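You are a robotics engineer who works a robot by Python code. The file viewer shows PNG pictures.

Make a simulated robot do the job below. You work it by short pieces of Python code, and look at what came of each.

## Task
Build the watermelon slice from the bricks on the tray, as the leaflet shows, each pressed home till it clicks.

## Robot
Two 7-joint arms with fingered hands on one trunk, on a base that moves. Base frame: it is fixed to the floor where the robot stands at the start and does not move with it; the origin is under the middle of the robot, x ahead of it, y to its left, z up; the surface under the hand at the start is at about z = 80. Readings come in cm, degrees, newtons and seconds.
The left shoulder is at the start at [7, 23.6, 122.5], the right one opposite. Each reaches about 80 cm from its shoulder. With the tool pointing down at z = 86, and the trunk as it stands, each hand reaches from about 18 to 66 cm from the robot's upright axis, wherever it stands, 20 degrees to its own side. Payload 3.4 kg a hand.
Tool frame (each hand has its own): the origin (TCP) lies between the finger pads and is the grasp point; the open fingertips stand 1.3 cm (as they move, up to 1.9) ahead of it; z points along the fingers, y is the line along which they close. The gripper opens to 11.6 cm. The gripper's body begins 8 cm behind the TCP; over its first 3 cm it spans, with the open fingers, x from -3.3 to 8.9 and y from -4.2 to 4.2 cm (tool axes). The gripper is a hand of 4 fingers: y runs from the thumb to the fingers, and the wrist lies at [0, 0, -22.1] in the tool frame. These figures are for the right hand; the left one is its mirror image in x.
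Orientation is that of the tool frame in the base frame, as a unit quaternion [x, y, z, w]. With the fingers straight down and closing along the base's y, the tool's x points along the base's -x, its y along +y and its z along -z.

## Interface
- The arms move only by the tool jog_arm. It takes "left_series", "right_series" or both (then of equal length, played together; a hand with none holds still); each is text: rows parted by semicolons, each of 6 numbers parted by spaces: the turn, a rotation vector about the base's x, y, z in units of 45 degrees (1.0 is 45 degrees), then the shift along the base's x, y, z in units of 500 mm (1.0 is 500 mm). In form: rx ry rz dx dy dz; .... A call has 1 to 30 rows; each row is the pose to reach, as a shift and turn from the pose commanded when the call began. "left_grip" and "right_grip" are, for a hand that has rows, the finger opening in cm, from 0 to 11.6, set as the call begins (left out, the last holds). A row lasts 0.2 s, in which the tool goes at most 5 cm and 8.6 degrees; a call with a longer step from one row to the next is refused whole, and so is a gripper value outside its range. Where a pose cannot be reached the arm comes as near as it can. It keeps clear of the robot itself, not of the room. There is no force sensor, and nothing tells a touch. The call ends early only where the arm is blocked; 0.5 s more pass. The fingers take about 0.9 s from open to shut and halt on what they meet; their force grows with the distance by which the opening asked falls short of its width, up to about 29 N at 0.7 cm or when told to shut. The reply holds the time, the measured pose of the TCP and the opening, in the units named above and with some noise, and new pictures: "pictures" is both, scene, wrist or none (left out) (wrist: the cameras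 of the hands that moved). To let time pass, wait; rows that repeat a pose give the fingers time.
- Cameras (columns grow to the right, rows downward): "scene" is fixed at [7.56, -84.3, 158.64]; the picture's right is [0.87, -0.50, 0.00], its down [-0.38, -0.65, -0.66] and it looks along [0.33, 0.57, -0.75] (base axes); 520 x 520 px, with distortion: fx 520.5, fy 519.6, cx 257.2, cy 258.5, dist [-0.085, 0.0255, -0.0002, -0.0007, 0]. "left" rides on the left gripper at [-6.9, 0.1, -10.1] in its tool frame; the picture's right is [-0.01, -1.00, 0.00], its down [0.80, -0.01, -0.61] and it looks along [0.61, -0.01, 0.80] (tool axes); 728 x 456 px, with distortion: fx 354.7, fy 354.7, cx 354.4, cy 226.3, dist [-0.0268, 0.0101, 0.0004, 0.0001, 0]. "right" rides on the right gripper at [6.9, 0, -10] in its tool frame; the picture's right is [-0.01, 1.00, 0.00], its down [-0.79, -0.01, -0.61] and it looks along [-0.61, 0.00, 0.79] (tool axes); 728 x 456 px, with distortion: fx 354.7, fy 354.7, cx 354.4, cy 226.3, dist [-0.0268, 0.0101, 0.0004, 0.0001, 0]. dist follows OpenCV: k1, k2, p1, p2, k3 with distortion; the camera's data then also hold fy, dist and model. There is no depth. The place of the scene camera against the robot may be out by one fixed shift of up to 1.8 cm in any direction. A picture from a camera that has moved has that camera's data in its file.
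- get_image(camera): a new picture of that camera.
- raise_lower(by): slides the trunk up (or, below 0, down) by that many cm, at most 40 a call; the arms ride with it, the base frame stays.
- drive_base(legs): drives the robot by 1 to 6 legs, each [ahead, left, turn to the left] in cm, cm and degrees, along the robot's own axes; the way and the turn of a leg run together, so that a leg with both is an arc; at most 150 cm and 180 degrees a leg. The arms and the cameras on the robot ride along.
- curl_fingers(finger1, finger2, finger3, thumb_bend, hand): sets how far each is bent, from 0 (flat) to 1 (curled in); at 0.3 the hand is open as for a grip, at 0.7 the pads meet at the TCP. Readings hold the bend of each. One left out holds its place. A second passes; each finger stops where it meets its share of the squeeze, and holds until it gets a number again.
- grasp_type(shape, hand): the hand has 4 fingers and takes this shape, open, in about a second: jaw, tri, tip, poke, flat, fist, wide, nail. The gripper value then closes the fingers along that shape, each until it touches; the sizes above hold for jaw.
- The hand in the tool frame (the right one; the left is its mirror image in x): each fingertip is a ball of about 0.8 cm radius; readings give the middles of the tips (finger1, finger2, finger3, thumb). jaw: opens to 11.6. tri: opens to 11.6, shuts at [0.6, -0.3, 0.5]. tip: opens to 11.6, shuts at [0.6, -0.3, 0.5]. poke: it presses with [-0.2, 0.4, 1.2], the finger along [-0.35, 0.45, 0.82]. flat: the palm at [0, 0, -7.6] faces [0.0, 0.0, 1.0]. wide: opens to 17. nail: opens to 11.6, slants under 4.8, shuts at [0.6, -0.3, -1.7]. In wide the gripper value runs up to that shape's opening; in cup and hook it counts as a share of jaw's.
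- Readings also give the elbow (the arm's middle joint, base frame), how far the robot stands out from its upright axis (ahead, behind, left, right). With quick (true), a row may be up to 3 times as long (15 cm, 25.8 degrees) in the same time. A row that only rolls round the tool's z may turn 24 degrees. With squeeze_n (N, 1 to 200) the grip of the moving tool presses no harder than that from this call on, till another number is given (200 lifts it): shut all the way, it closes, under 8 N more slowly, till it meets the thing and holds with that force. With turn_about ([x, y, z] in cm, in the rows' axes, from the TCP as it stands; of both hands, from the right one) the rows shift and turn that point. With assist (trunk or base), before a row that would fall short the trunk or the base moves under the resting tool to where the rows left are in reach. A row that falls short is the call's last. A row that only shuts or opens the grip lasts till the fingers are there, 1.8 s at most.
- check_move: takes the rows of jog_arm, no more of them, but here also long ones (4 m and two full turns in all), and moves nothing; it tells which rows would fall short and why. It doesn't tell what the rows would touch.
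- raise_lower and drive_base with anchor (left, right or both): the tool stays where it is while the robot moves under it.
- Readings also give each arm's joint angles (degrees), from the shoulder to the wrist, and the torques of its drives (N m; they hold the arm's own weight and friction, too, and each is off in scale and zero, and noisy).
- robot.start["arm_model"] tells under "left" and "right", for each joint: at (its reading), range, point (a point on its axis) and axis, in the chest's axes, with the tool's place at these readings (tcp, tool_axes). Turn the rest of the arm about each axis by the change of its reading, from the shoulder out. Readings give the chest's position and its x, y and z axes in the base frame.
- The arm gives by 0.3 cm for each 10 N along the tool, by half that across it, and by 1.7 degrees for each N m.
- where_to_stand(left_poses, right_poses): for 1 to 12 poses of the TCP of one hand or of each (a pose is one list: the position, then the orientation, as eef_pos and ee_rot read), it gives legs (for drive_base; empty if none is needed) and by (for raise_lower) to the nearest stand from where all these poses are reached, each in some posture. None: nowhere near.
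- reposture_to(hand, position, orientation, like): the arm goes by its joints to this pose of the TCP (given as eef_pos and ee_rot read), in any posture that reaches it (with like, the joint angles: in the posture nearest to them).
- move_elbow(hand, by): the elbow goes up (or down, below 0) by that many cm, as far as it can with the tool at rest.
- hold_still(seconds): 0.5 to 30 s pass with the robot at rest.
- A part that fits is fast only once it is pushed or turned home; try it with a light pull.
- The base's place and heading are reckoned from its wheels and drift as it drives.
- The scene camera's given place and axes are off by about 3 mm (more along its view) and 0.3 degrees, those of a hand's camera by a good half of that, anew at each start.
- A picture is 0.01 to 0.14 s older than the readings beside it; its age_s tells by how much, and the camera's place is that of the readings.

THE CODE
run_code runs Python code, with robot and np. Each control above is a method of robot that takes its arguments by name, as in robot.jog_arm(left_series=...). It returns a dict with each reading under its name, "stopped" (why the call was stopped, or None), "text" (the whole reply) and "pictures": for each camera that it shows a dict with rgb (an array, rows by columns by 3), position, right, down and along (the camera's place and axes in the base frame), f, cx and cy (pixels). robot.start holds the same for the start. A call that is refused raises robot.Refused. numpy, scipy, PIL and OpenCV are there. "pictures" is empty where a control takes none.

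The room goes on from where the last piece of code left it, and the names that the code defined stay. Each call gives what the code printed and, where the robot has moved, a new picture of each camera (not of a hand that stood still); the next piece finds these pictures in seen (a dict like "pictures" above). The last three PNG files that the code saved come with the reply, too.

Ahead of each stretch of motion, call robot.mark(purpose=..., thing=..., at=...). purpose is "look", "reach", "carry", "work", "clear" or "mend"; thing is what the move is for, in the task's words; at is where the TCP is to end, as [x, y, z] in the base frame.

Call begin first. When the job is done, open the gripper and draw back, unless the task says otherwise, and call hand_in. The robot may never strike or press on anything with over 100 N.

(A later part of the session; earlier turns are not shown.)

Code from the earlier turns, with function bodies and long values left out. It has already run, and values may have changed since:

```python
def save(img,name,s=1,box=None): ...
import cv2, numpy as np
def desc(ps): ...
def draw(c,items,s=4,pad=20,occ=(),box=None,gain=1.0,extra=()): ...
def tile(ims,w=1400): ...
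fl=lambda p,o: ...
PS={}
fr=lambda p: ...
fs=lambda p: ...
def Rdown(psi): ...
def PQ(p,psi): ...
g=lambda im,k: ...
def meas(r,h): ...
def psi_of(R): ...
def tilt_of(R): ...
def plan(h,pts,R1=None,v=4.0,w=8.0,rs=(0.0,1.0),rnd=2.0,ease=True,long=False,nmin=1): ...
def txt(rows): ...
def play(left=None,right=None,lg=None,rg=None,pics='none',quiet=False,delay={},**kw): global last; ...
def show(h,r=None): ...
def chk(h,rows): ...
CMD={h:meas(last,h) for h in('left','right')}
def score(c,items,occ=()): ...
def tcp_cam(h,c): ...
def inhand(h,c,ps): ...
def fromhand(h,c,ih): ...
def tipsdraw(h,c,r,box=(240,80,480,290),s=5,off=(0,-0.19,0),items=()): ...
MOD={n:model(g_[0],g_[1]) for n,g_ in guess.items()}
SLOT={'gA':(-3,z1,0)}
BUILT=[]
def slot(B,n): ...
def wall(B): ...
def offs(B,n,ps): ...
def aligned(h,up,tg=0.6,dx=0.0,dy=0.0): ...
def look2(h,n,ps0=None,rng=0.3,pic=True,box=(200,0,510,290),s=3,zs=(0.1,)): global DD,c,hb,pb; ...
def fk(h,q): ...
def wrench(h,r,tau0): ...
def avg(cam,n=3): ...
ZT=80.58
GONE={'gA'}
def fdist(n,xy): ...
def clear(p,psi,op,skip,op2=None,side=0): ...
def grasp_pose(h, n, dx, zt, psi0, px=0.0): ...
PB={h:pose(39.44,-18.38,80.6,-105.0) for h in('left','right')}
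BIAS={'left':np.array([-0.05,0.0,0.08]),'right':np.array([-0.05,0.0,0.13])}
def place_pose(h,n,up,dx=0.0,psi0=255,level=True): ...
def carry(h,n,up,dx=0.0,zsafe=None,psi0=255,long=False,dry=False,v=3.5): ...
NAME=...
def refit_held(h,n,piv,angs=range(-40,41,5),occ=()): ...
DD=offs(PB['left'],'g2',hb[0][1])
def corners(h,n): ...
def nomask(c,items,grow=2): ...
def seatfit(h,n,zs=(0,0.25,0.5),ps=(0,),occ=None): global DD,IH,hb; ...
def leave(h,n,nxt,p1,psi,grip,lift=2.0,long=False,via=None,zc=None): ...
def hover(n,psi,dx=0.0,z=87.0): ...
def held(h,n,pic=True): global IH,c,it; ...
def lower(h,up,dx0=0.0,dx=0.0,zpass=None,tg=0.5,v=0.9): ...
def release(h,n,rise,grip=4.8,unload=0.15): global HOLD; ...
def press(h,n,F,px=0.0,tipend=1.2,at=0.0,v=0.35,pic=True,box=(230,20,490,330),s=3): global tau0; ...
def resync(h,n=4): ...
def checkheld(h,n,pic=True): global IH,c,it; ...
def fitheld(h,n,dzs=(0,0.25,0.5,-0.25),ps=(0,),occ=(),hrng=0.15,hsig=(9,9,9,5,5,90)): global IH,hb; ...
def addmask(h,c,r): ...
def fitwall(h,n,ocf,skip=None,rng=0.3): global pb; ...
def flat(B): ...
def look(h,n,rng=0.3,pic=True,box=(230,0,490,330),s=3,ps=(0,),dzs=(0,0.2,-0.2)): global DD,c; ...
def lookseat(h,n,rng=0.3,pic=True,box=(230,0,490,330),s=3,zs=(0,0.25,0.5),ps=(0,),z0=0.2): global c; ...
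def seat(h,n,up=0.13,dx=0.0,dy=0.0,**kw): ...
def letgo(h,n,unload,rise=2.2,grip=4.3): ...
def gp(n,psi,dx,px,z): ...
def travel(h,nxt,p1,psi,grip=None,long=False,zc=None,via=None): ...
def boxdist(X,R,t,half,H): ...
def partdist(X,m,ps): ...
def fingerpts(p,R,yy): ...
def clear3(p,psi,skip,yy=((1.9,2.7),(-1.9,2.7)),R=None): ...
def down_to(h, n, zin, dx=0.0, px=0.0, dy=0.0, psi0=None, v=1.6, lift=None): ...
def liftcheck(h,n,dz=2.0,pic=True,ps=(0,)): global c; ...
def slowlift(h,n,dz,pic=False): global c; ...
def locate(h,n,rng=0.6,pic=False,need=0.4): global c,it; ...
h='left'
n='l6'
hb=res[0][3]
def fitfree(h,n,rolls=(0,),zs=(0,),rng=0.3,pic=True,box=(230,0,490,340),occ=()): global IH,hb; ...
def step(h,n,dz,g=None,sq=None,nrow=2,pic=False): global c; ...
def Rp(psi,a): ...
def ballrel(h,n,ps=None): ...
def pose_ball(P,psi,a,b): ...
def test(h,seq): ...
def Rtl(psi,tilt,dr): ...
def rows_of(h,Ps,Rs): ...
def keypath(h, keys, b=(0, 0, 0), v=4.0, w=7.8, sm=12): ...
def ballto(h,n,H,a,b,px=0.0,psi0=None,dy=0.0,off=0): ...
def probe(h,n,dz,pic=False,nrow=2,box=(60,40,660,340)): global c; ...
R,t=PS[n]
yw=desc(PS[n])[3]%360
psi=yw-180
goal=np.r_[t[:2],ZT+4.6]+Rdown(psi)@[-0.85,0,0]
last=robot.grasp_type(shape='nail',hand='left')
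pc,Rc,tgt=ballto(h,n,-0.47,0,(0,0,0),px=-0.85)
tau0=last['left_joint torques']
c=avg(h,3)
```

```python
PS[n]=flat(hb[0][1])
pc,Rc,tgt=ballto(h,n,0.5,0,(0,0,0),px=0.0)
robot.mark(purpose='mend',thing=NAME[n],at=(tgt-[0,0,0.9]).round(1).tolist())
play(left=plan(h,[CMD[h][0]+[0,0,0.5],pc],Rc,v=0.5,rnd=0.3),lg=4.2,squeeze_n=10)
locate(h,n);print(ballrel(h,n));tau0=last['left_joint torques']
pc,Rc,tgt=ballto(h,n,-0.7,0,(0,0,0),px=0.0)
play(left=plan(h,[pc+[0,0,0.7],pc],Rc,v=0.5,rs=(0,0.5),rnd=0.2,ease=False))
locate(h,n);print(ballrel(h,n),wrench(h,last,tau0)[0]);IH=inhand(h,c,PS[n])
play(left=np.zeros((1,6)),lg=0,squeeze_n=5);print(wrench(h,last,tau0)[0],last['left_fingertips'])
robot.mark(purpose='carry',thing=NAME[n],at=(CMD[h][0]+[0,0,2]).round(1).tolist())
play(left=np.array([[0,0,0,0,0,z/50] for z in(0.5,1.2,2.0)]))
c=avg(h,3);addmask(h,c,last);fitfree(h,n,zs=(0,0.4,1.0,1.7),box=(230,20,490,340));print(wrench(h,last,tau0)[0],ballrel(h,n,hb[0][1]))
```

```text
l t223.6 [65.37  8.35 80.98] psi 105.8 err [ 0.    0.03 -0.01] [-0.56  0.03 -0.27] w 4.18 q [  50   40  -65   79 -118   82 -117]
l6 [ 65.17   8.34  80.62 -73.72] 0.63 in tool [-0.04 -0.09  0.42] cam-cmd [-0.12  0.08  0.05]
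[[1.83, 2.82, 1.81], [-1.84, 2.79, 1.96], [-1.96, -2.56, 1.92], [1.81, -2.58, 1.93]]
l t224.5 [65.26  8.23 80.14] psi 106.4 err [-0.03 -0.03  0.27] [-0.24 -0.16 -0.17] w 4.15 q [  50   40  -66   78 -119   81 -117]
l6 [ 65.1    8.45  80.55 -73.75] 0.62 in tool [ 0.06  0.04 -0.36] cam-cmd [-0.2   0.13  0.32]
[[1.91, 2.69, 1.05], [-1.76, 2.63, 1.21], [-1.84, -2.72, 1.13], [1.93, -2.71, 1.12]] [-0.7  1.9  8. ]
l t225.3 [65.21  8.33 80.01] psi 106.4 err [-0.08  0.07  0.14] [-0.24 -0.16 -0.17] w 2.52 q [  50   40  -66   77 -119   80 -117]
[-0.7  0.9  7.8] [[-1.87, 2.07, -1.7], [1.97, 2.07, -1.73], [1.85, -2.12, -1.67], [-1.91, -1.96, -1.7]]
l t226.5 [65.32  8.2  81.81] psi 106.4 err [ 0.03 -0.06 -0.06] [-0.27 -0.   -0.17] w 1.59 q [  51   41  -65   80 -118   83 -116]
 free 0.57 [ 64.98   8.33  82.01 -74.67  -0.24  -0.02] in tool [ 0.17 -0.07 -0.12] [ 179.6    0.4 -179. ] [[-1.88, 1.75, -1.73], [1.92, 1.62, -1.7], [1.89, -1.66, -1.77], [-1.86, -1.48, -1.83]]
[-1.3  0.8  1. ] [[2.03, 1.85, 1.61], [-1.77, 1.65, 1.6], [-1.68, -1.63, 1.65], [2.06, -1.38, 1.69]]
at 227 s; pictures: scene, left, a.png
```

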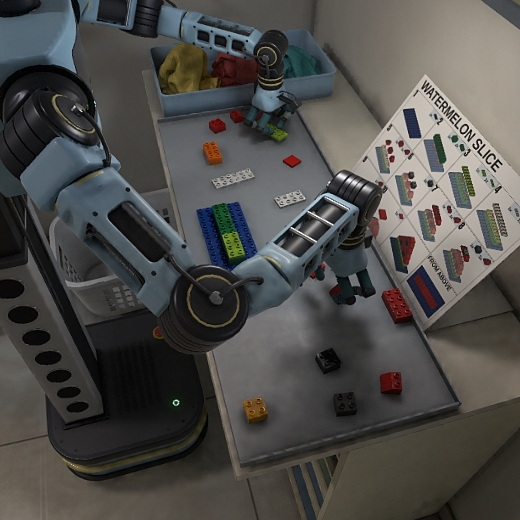

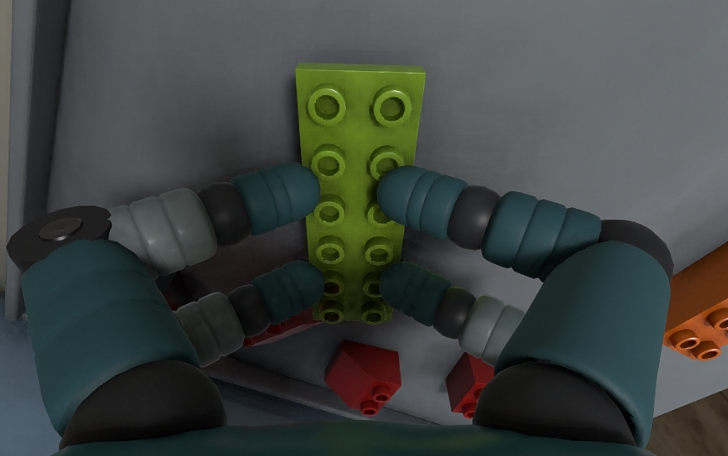

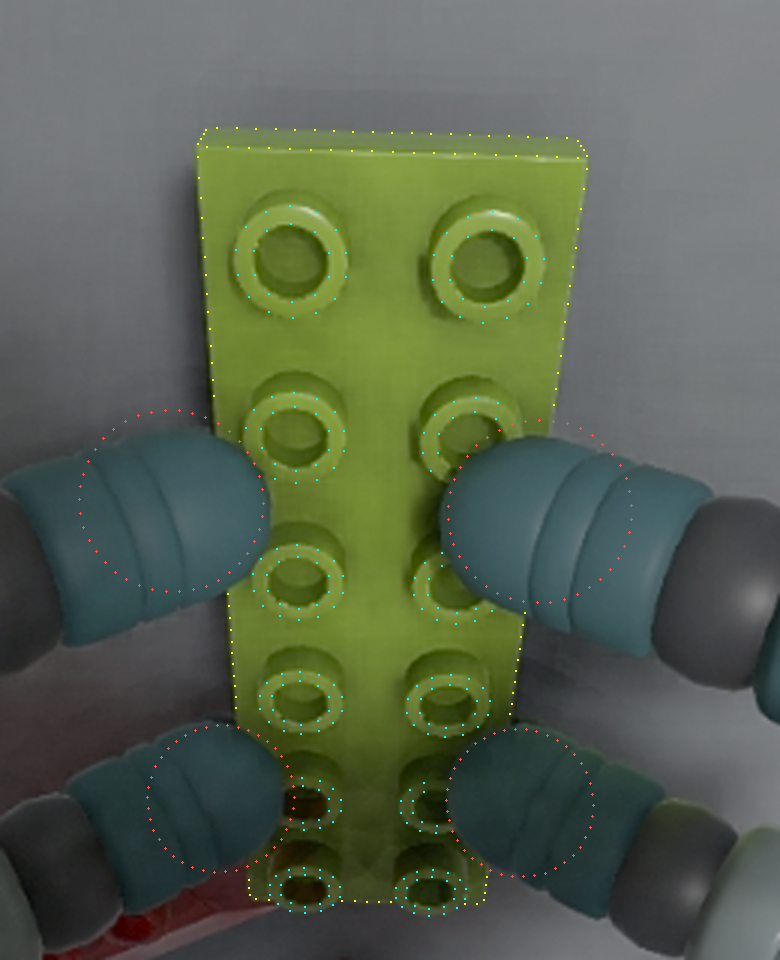

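```python
print(BIAS,desc(PB['left']))
rows=carry(h,n,1.6,dx=-0.15,psi0=75.6,zsafe=ZT+2.56+2.6,v=3.5)
look(h,n,rng=0.5,box=(200,0,520,420),s=2.5);print(last['left_fingertips'])
```

```text
{'left': array([-0.05,  0.  ,  0.08]), 'right': array([-0.05,  0.  ,  0.13])} [  39.14  -18.52   80.59 -104.4     0.1     0.09]
l t230.3 [ 40.13 -15.47  84.63] psi 76.9 err [ 0.08 -0.    0.07] [0.02 0.16 0.31] w 1.59 q [  49   11  -82  103 -129   97  -94]
 held [ 0.13 -0.13 -0.19] 0.58 | plate [  38.99  -18.17   80.6  -104.34   -0.17   -0.01] 0.4 [] | OFF [0.16 0.07 1.69] rot [-1.7  0.   1.5] | cam-cmd [-0.14  0.09  0.1 ]
[[-1.91, 1.56, -1.8], [1.85, 1.62, -1.72], [1.93, -1.6, -1.77], [-1.83, -1.39, -1.87]]
at 230 s; pictures: scene, left, a.png
```

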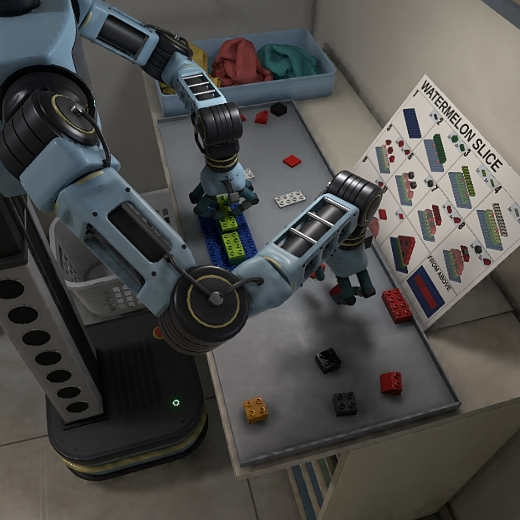

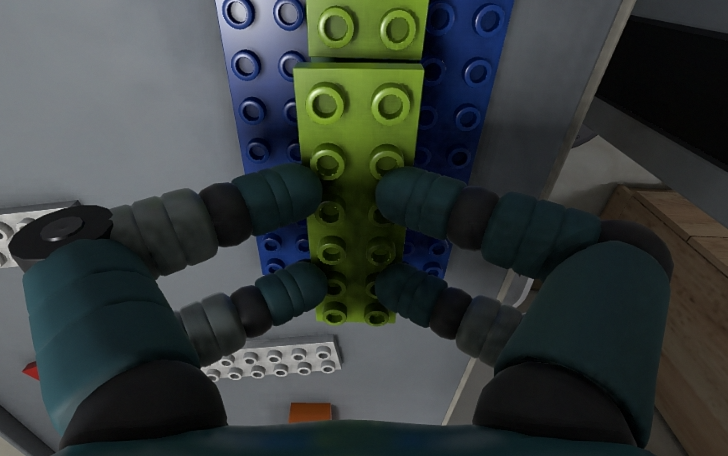

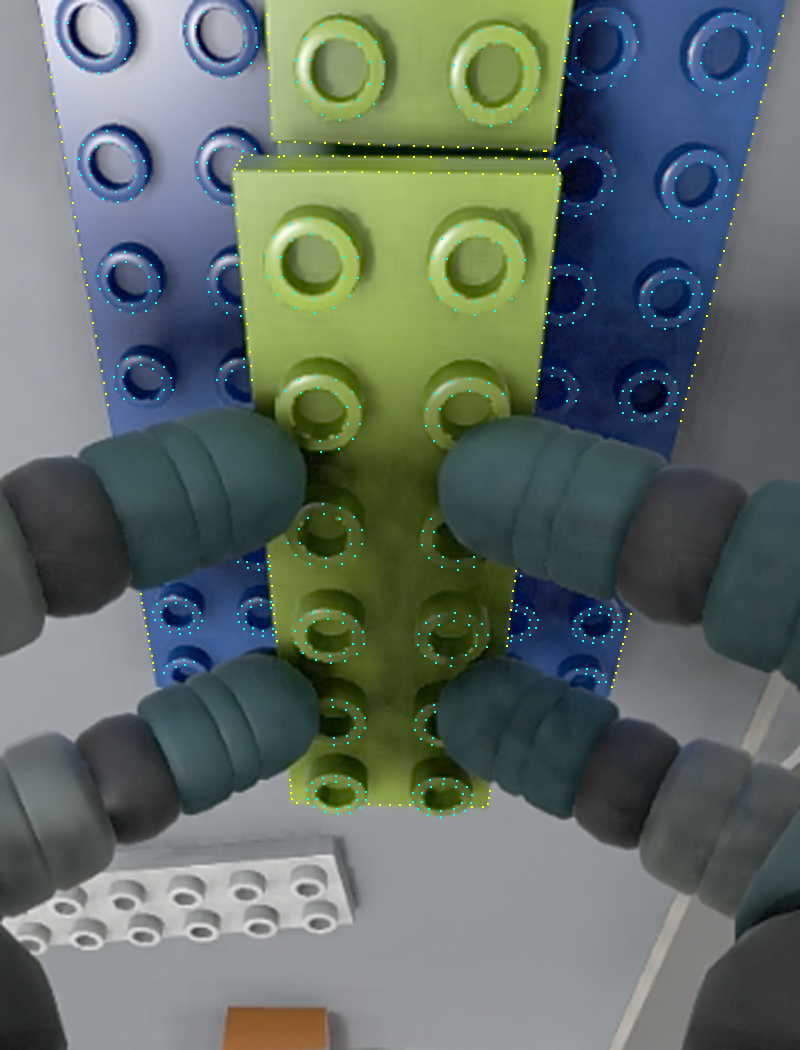

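```python
robot.mark(purpose='carry',thing=NAME[n],at=aligned(h,0.3)[0].round(1).tolist())
lower(h,0.72,dx0=-0.1,dx=-0.08,zpass=1.5,tg=0.8,v=0.5);tau0=last['left_joint torques']
look(h,n,box=(200,0,520,420),s=2.5)
```

```text
l t231.2 [ 40.16 -15.2   83.58] psi 75.0 err [ 0.12  0.02 -0.01] [-0.24  0.22 -0.11] w 1.59 q [  49   12  -83  103 -131   95  -95]
 held [ 0.13 -0.13 -0.19] 0.57 | plate [  39.13  -18.31   80.46 -104.41   -0.14    0.1 ] 0.4 [(0.23, [0.04, -0.05, 0.2])] | OFF [-0.09 -0.05  0.7 ] rot [-0.4 -0.2 -0.4] | cam-cmd [-0.05 -0.03 -0.06]
at 231 s; pictures: scene, left, a.png
```

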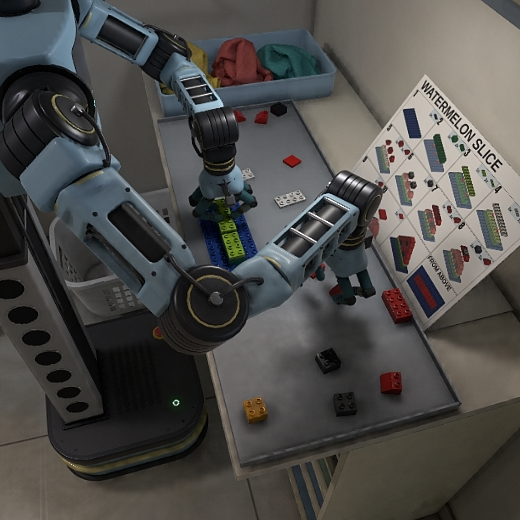

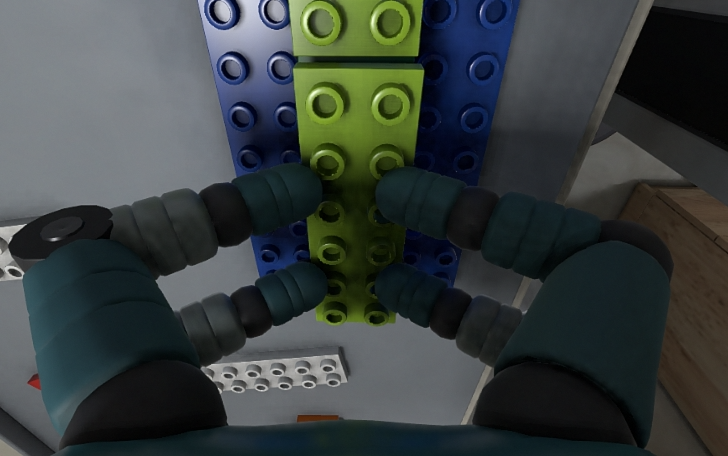

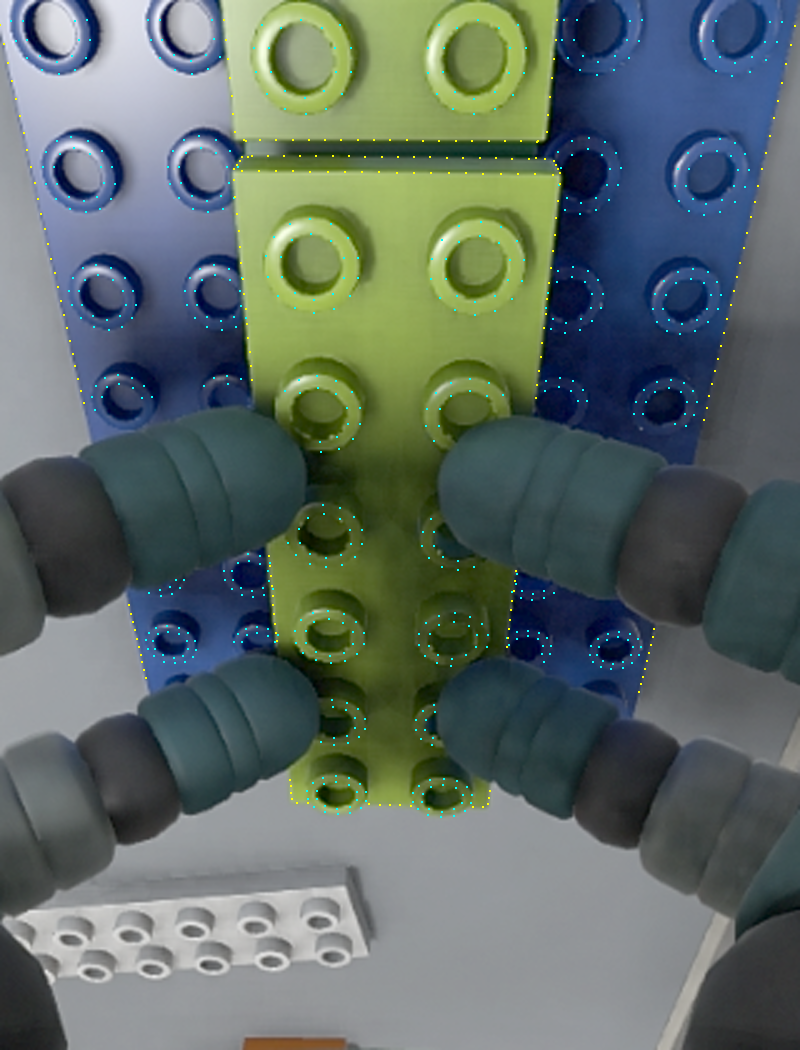

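```python
robot.mark(purpose='work',thing=NAME[n],at=aligned(h,0.0)[0].round(1).tolist())
seat(h,n,up=0.1,dx=-0.02,box=(200,0,520,420),s=2.5);print(last['left_fingertips'])
```

```text
l t232.0 [ 40.14 -15.22  83.16] psi 75.5 err [0.07 0.09 0.17] [-0.    0.19 -0.05] w 1.59 q [  49   12  -84  103 -131   95  -95]
 held [ 0.13 -0.12 -0.21] 0.56 | plate [  39.03  -18.11   80.55 -104.4    -0.16    0.05] 0.38 [(0.23, [-0.06, 0.05, -0.2])] | OFF [-0.01  0.01  0.34] rot [-0.4  0.1  0.1] | cam-cmd [-0.14  0.16  0.25]
 F [ 2.  -1.9  5.4]
[[-1.81, 1.54, -1.83], [1.95, 1.56, -1.89], [1.93, -1.6, -1.77], [-1.83, -1.39, -1.87]]
at 232 s; pictures: scene, left, a.png
```

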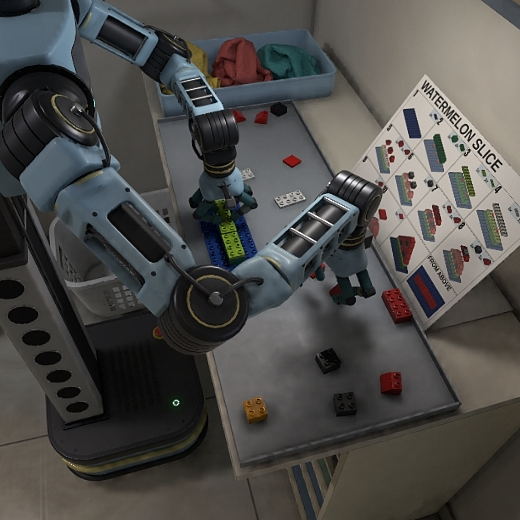

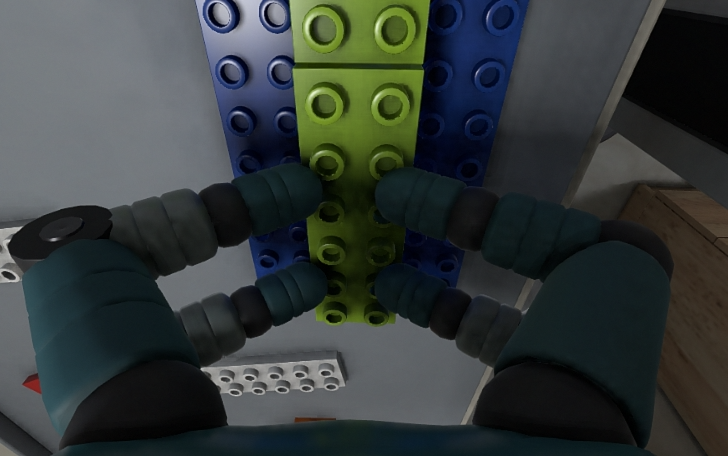

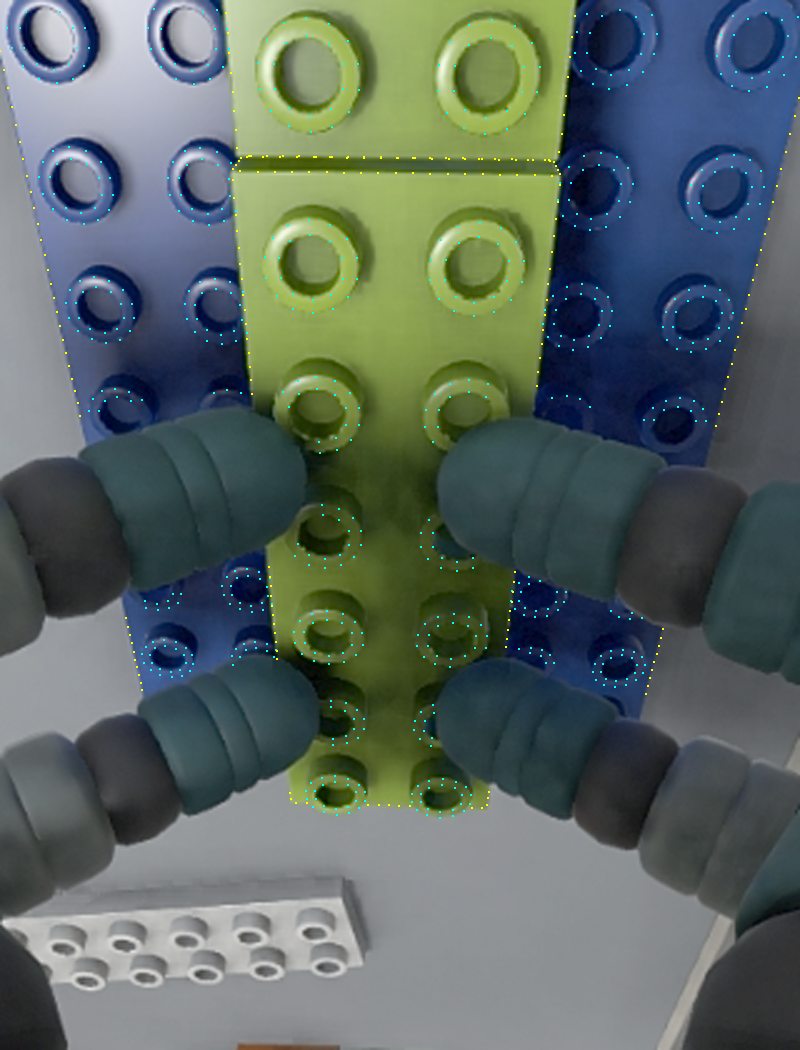

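```python
play(left=np.array([[0,0,0,0,0,z/50] for z in(-0.4,-0.8,-1.1)]))
print(wrench(h,last,tau0)[0],last['left_fingertips'])
look(h,n,box=(200,0,520,420),s=2.5,dzs=(0,0.15,0.3))
```

```text
l t232.9 [ 40.06 -15.19  83.06] psi 75.5 err [-0.01  0.12  1.17] [-0.35  0.07 -0.06] w 1.76 q [  49   12  -84  102 -132   94  -95]
[ 0.9  4.4 27.1] [[-1.81, 1.54, -1.83], [1.85, 1.61, -1.96], [1.83, -1.44, -1.98], [-1.86, -1.4, -2.04]]
 held [ 0.13 -0.11 -0.35] 0.51 | plate [  38.96  -18.24   80.56 -104.33   -0.16   -0.1 ] 0.38 [(0.27, [-0.03, 0.03, -0.11])] | OFF [-0.01  0.    0.26] rot [-1.8  0.4  0. ] | cam-cmd [-0.23  0.01  1.14]
at 233 s; pictures: scene, a.png
```

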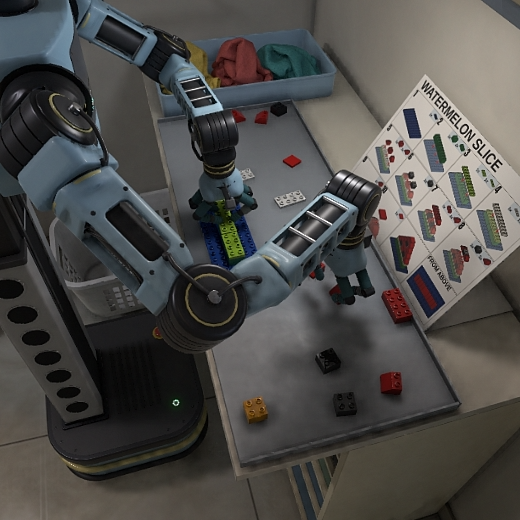

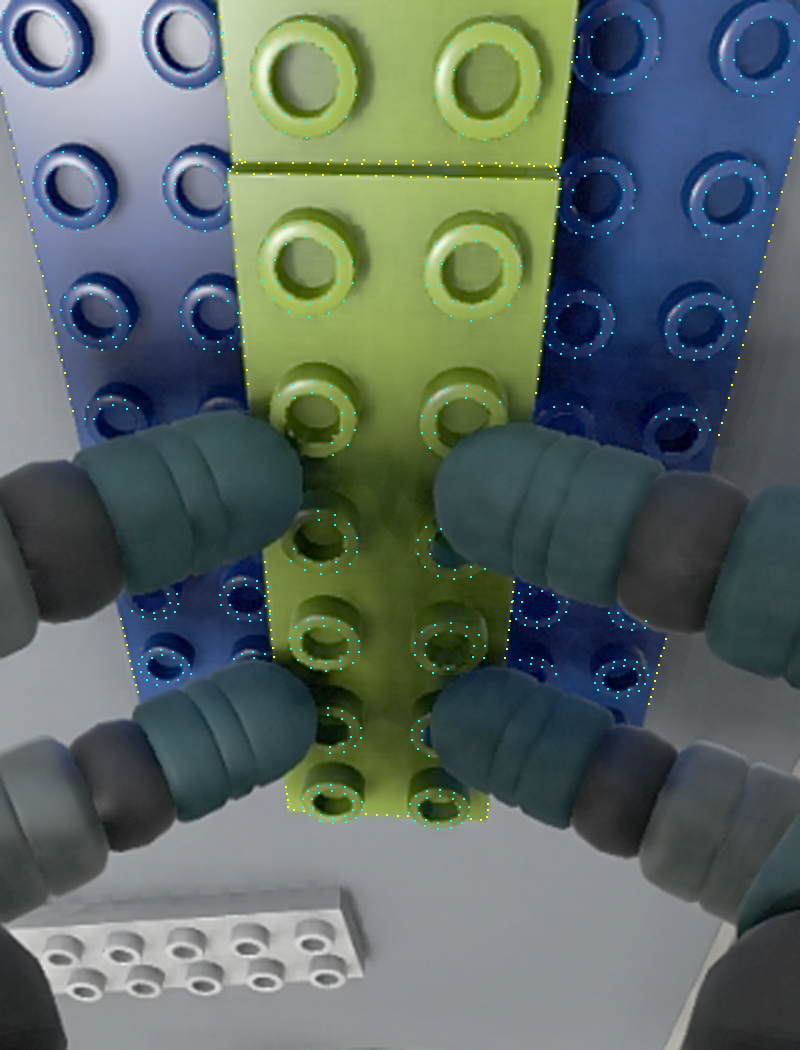

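```python
play(left=np.array([[0,0,0,0,0,z/50] for z in(-0.2,-0.4)]))
print(wrench(h,last,tau0)[0],last['left_fingertips'])
look(h,n,box=(200,0,520,420),s=2.5,dzs=(0,0.15,0.3))
```

```text
l t233.5 [ 40.14 -15.27  82.8 ] psi 75.5 err [0.07 0.04 1.31] [-0.49  0.25  0.01] w 1.77 q [  49   12  -84  102 -132   94  -95]
[ 1.7  4.4 31. ] [[-1.91, 1.58, -1.84], [1.85, 1.61, -1.96], [1.91, -1.53, -1.87], [-1.86, -1.4, -2.04]]
 held [ 0.13 -0.11 -0.37] 0.52 | plate [  39.11  -18.12   80.59 -104.33   -0.27    0.01] 0.37 [(0.23, [0.04, -0.08, 0.19])] | OFF [0.   0.   0.03] rot [-1.1 -0.1  0. ] | cam-cmd [-0.09  0.13  1.31]
at 234 s; pictures: scene, a.png
```

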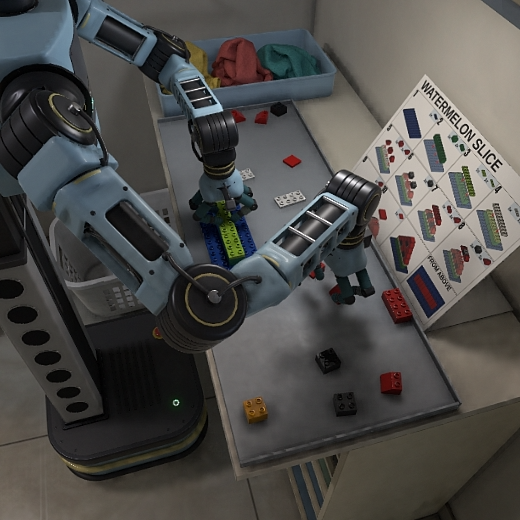

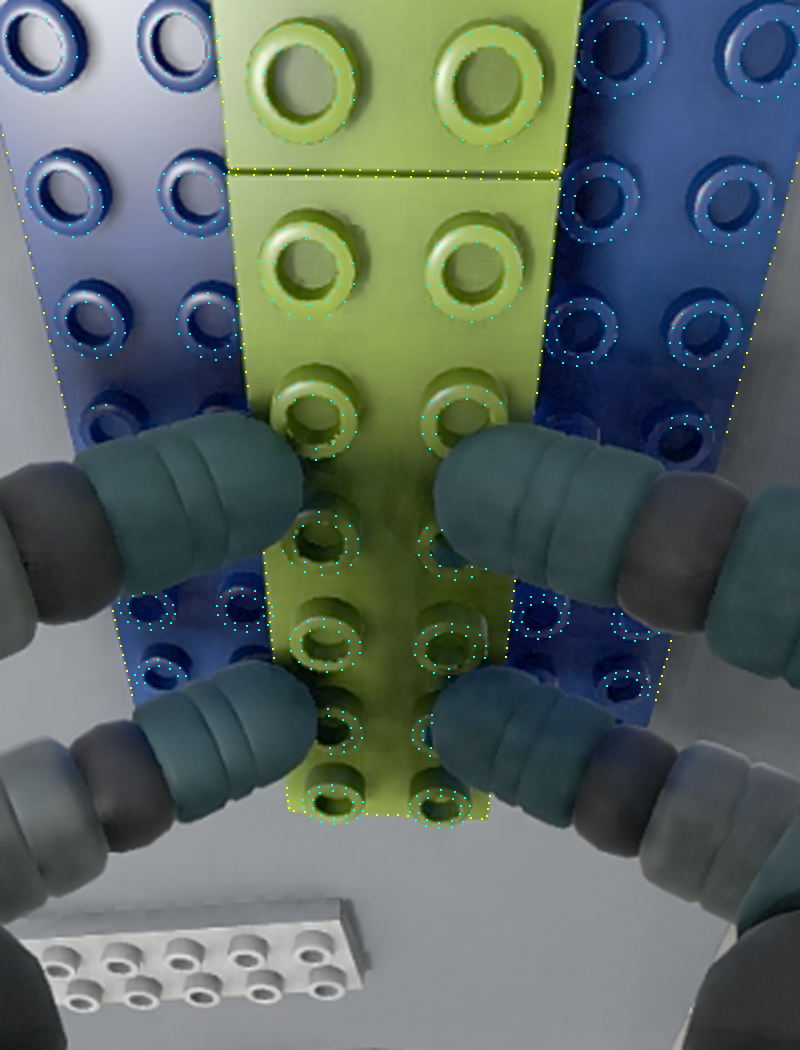

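```python
BUILT.append('l6');GONE.add('l6');print(NAME)
letgo(h,n,1.3,rise=2.0,grip=4.2)
n='w6';yw=desc(PS[n])[3];psi=yw%180
print(psi,clear3(np.r_[PS[n][1][:2],ZT-0.4],psi,n))
travel(h,n,np.r_[PS[n][1][:2],ZT+1.9],psi,zc=CMD[h][0][2]+0.5)
locate(h,n);print(ballrel(h,n))
```

```text
{'gA': 'green 2x4 brick', 'gB': 'second green 2x4 brick', 'g2': 'green 2x2 brick', 'l4': 'lime 2x4 plate', 'l6': 'lime 2x6 plate', 'w4': 'white 2x4 plate', 'w6': 'white 2x6 plate', 'r2': 'red 2x2 brick', 'r4': 'red 2x4 brick', 't': 'red 2x2 tile', 'k1': 'black 2x2 brick', 'k2': 'black 2x2 brick', 'k3': 'black 2x2 brick', 's1': 'red slope brick', 's2': 'red slope brick', 's3': 'red slope brick', 's4': 'red slope brick', 's5': 'red slope brick', 's6': 'red slope brick', 's7': 'red slope brick', 's8': 'red slope brick'}
l t235.5 [ 40.13 -15.23  84.95] psi 75.6 err [0.06 0.08 0.16] [0.15 0.17 0.11] w 4.26 q [  50   12  -82  104 -130   97  -94]
175.49 [(0.6, 'or'), (2.2, 'B'), (1.1, 'or'), (3.9, 'B')]
l t239.1 [48.47 -2.29 82.54] psi 175.5 err [-0.04  0.13  0.06] [-0.47 -0.33  0.04] w 4.26 q [  34   34  -61  111 -134   96  -19]
w6 [48.61 -2.58 80.63 -4.68] 0.63 in tool [-0.19 -0.37  1.99] cam-cmd [-0.07  0.25  0.14]
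[[1.66, 3.03, 3.55], [-2.12, 3.1, 3.46], [-2.07, -2.34, 3.49], [1.68, -2.33, 3.51]]
at 239 s; pictures: scene, left
```

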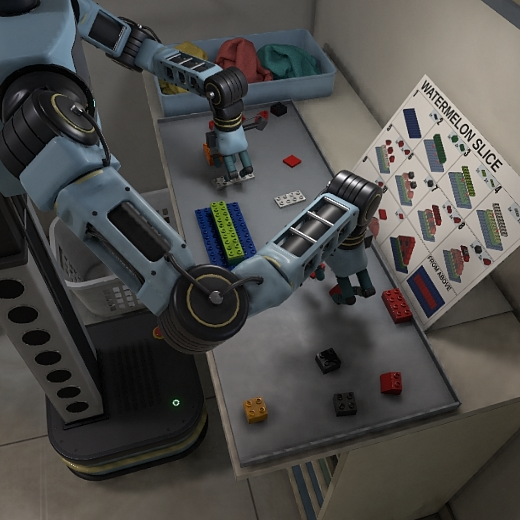

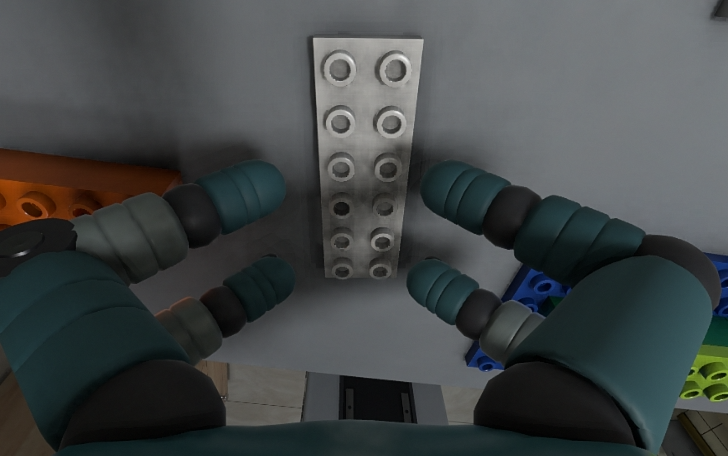

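```python
def pickplate(h,n,zin=-0.70,px=0.0,v=1.2):
    global c,IH,tau0
    tau0=last[h+'_joint torques']
    pc,Rc,tgt=ballto(h,n,zin,0,(0,0,0),px=px)
    robot.mark(purpose='reach',thing=NAME[n],at=(tgt+[0,0,0.3]).round(1).tolist())
    play(**{h:plan(h,[pc+[0,0,1.3],pc],Rc,v=v,rs=(0,0.45),rnd=0.5)})
    locate(h,n);print(ballrel(h,n),wrench(h,last,tau0)[0]);IH=inhand(h,c,PS[n])
def shutlift(h,n,sq=5):
    global c
    play(**{h:np.zeros((1,6)),h[0]+'g':0},squeeze_n=sq);print(wrench(h,last,tau0)[0],last[h+'_fingertips'])
    robot.mark(purpose='carry',thing=NAME[n],at=(CMD[h][0]+[0,0,2]).round(1).tolist())
    play(**{h:np.array([[0,0,0,0,0,z/50] for z in(0.5,1.2,2.0)])})
    c=avg(h,3);addmask(h,c,last);fitfree(h,n,zs=(0,0.3,1.0,1.7),box=(230,20,490,340));print(ballrel(h,n,hb[0][1]))
pickplate(h,n)
F_=wrench(h,last,tau0)[0][2]
if 6.5<F_<12 and abs(IH[1][1])<0.2: shutlift(h,n)
```

```text
l t240.1 [48.66 -2.71 80.25] psi 175.6 err [-0.02  0.12  0.46] [-0.01 -0.3   0.37] w 4.16 q [  34   32  -63  107 -136   94  -20]
w6 [48.65 -2.46 80.58 -4.76] 0.56 in tool [-0.04  0.06 -0.36] cam-cmd [-0.08  0.31  0.42]
[[1.83, 2.57, 1.22], [-1.95, 2.64, 1.15], [-1.9, -2.8, 1.11], [1.85, -2.78, 1.12]] [0.4 1.8 9.3]
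l t240.9 [48.59 -2.76 80.16] psi 175.6 err [-0.09  0.07  0.37] [-0.01 -0.3   0.37] w 2.51 q [  33   32  -64  107 -136   93  -20]
[ 0.2 -0.4  6.9] [[-1.86, 2.16, -1.8], [1.88, 2.15, -1.68], [1.96, -2.11, -1.7], [-1.95, -1.97, -1.69]]
l t242.1 [48.85 -2.81 81.95] psi 175.6 err [0.17 0.02 0.16] [-0.01 -0.19  0.37] w 1.65 q [  34   32  -62  109 -136   97  -20]
 free 0.52 [48.83 -2.65 81.98 -2.76 -0.15 -0.53] in tool [ 0.02  0.1  -0.16] [179.1   0.2 178.3] [[-1.93, 1.69, -1.66], [1.94, 1.67, -1.81], [1.87, -1.55, -1.79], [-1.87, -1.62, -1.88]]
[[2.0, 1.51, 1.52], [-1.87, 1.6, 1.69], [-1.89, -1.62, 1.61], [1.84, -1.8, 1.68]]
at 242 s; pictures: scene, left, a.png
```

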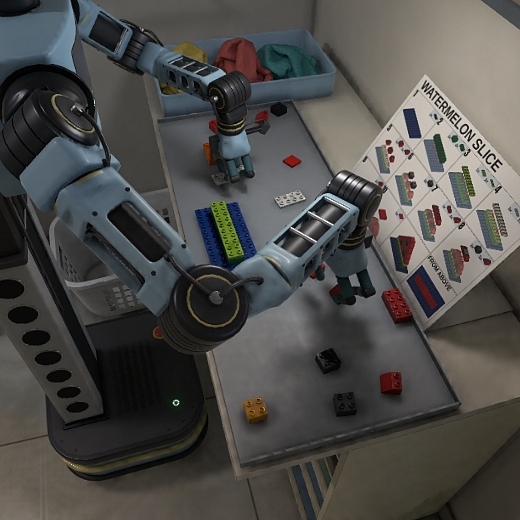

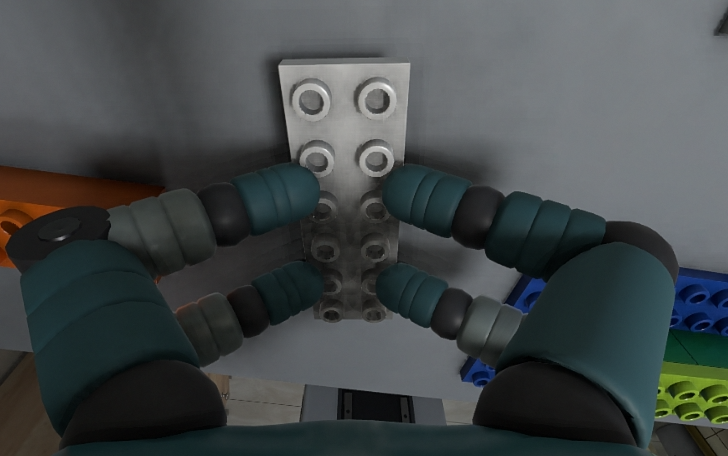

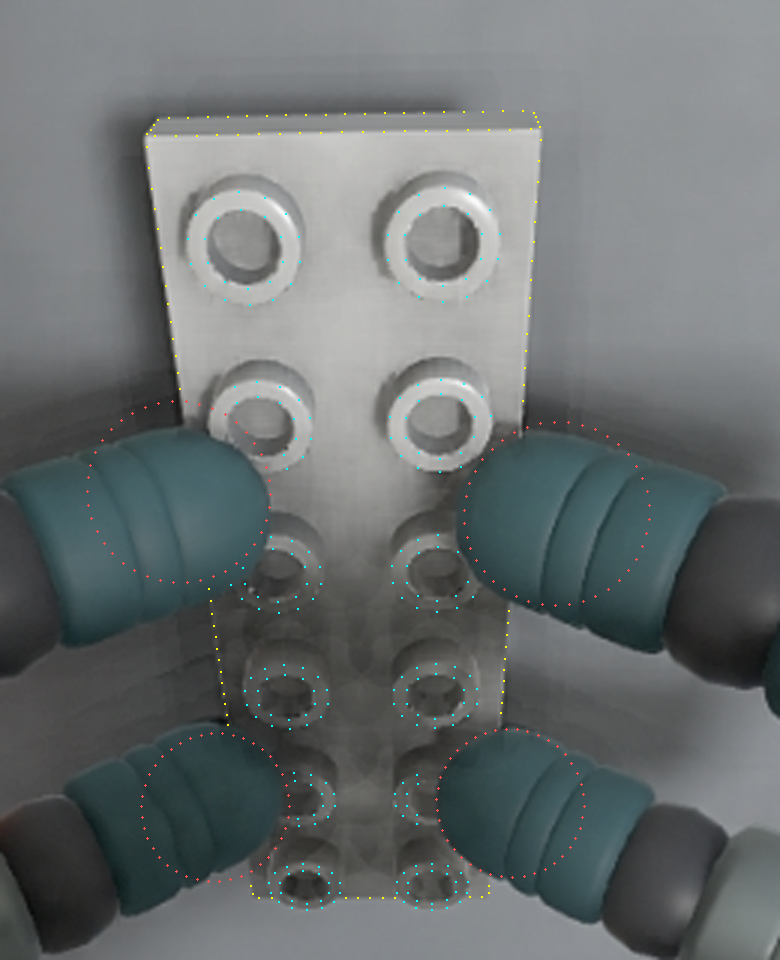

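```python
print(SLOT)
rows=carry(h,n,1.15,dx=0.0,psi0=255.6,v=3.5)
look(h,n,rng=0.5,box=(200,0,520,420),s=2.5);print(last['left_fingertips'])
```

```text
{'gA': (-3, 0.64, 0), 'g2': (0, 0.64, 0), 'gB': (3, 0.64, 0), 'l4': (3, 2.56, 0), 'l6': (-2, 2.56, 0), 'w4': (-3, 3.2, 0), 'w6': (2, 3.2, 0)}
l t245.2 [ 38.78 -21.24  84.68] psi 253.9 err [ 0.31 -0.03 -0.03] [ 0.55 -0.16 -0.07] w 1.65 q [  49   -2  -82   90 -132   98   83]
 held [ 0.02  0.09 -0.17] 0.55 | plate [  38.75  -18.33   80.52 -103.78    0.08    0.08] 0.37 [] | OFF [-0.65  0.37  1.14] rot [ 1.   0.7 -1. ] | cam-cmd [ 0.1   0.31 -0.03]
[[-1.91, 1.65, -1.67], [1.94, 1.67, -1.81], [1.92, -1.54, -1.95], [-1.87, -1.62, -1.88]]
at 245 s; pictures: scene, left, a.png
```

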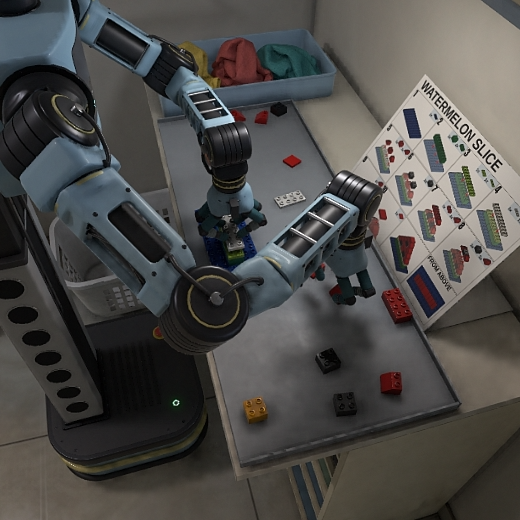

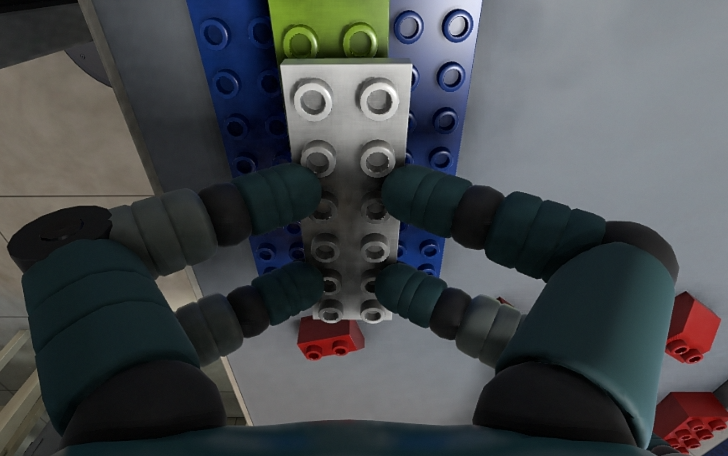

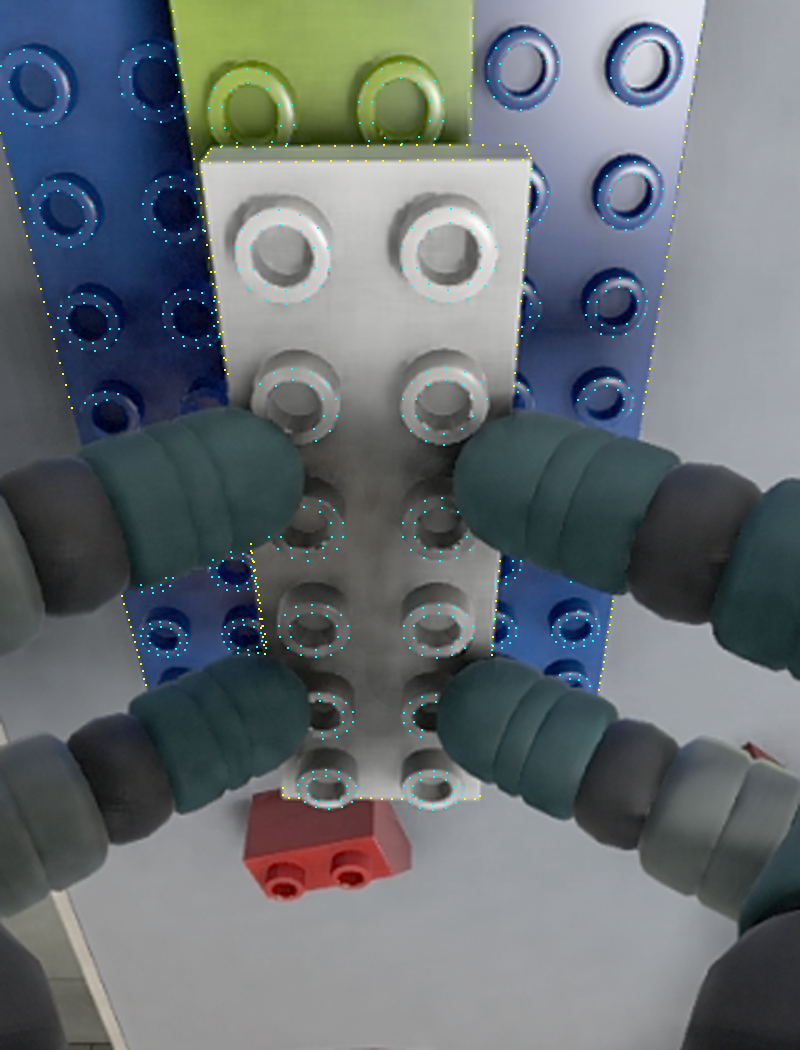

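```python
robot.mark(purpose='carry',thing=NAME[n],at=aligned(h,0.3)[0].round(1).tolist())
lower(h,0.75,tg=0.8,v=0.5);tau0=last['left_joint torques']
look(h,n,box=(200,0,520,420),s=2.5)
```

```text
l t246.0 [ 37.99 -21.65  84.38] psi 255.0 err [0.03 0.11 0.06] [ 0.08 -0.55  0.06] w 1.65 q [  48   -2  -82   90 -132   97   84]
 held [ 0.01  0.09 -0.18] 0.56 | plate [  38.8   -18.46   80.52 -103.77    0.05    0.07] 0.37 [] | OFF [-0.02 -0.12  0.8 ] rot [ 0.7 -0.2 -0.1] | cam-cmd [0.05 0.23 0.02]
at 246 s; pictures: scene, left, a.png
```

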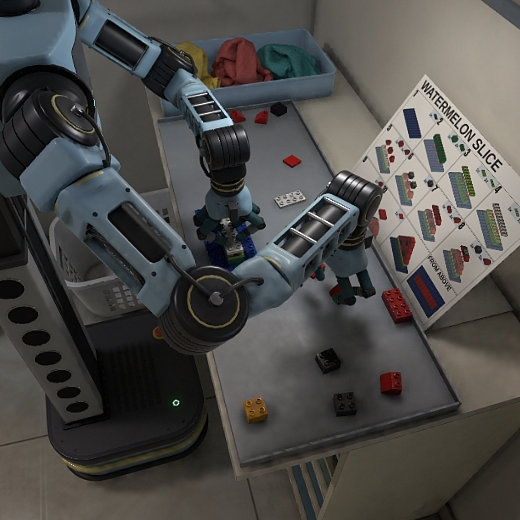

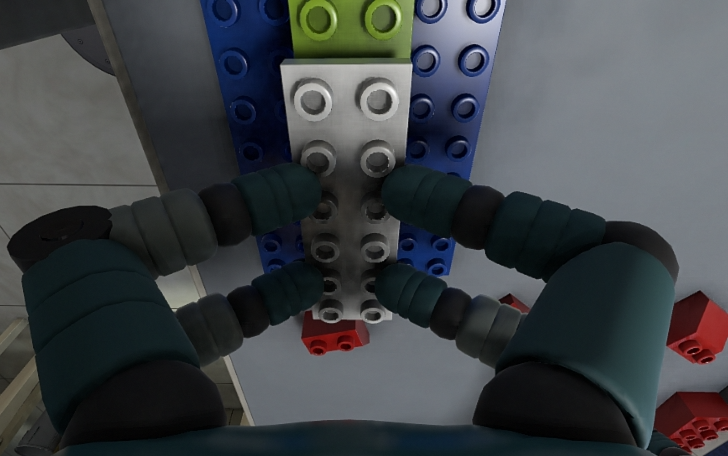

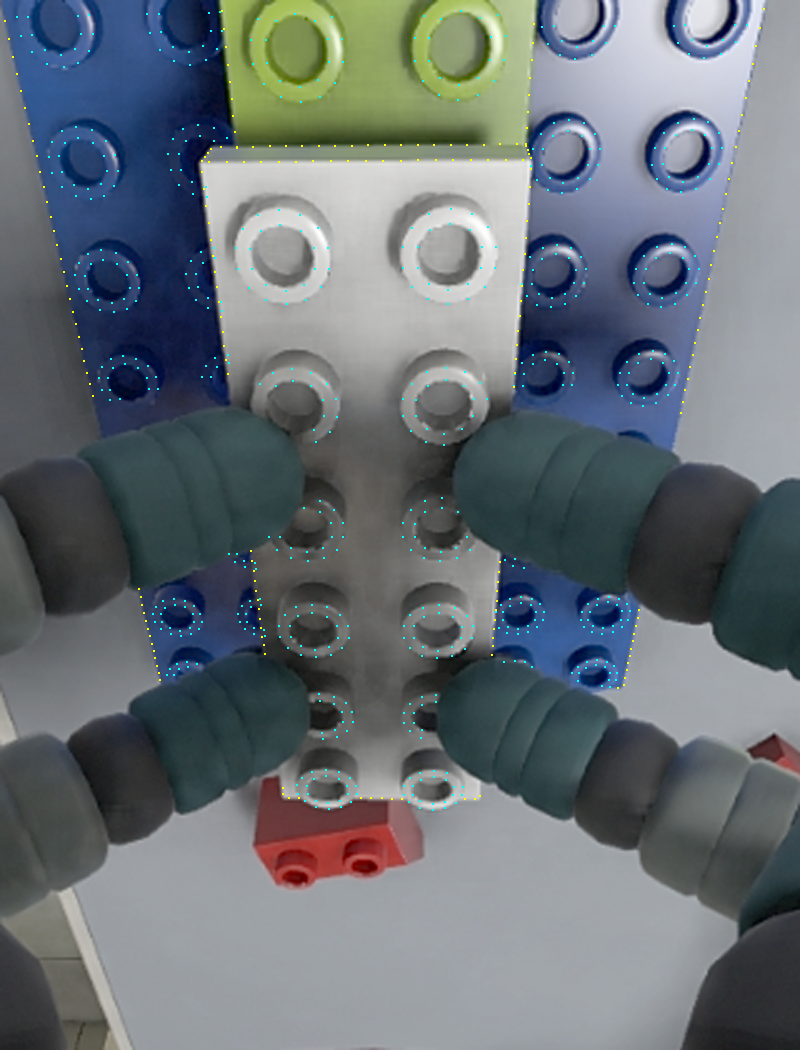

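```python
def seated(): return abs(DD[0][0])<0.07 and abs(DD[0][1])<0.07 and DD[0][2]<0.39 and abs(DD[1][2])<1.0
def pushthrough(h,n,d,**kw):
    k=max(2,int(np.ceil(d/0.4)));play(**{h:np.array([[0,0,0,0,0,-z/50] for z in np.linspace(0,d,k+1)[1:]])})
    print(' F',wrench(h,last,tau0)[0],last[h+'_fingertips']);look(h,n,dzs=(0,0.15,0.3),**kw)
BX=dict(box=(200,0,520,420),s=2.5)
robot.mark(purpose='work',thing=NAME[n],at=aligned(h,0.0)[0].round(1).tolist())
seat(h,n,up=0.1,**BX)
if seated(): pushthrough(h,n,1.45,**BX)
```

```text
l t247.0 [ 38.1  -21.82  83.86] psi 254.9 err [ 0.03 -0.01  0.24] [ 0.26 -0.28 -0.2 ] w 1.68 q [  48   -3  -82   88 -132   97   83]
 held [ 0.01  0.09 -0.2 ] 0.56 | plate [  38.83  -18.39   80.54 -103.8     0.04   -0.  ] 0.37 [] | OFF [ 0.06 -0.06  0.42] rot [ 0.3  0.1 -0.1] | cam-cmd [0.01 0.25 0.35]
 F [-0.2  0.1  8.1]
at 247 s; pictures: scene, left, a.png
```

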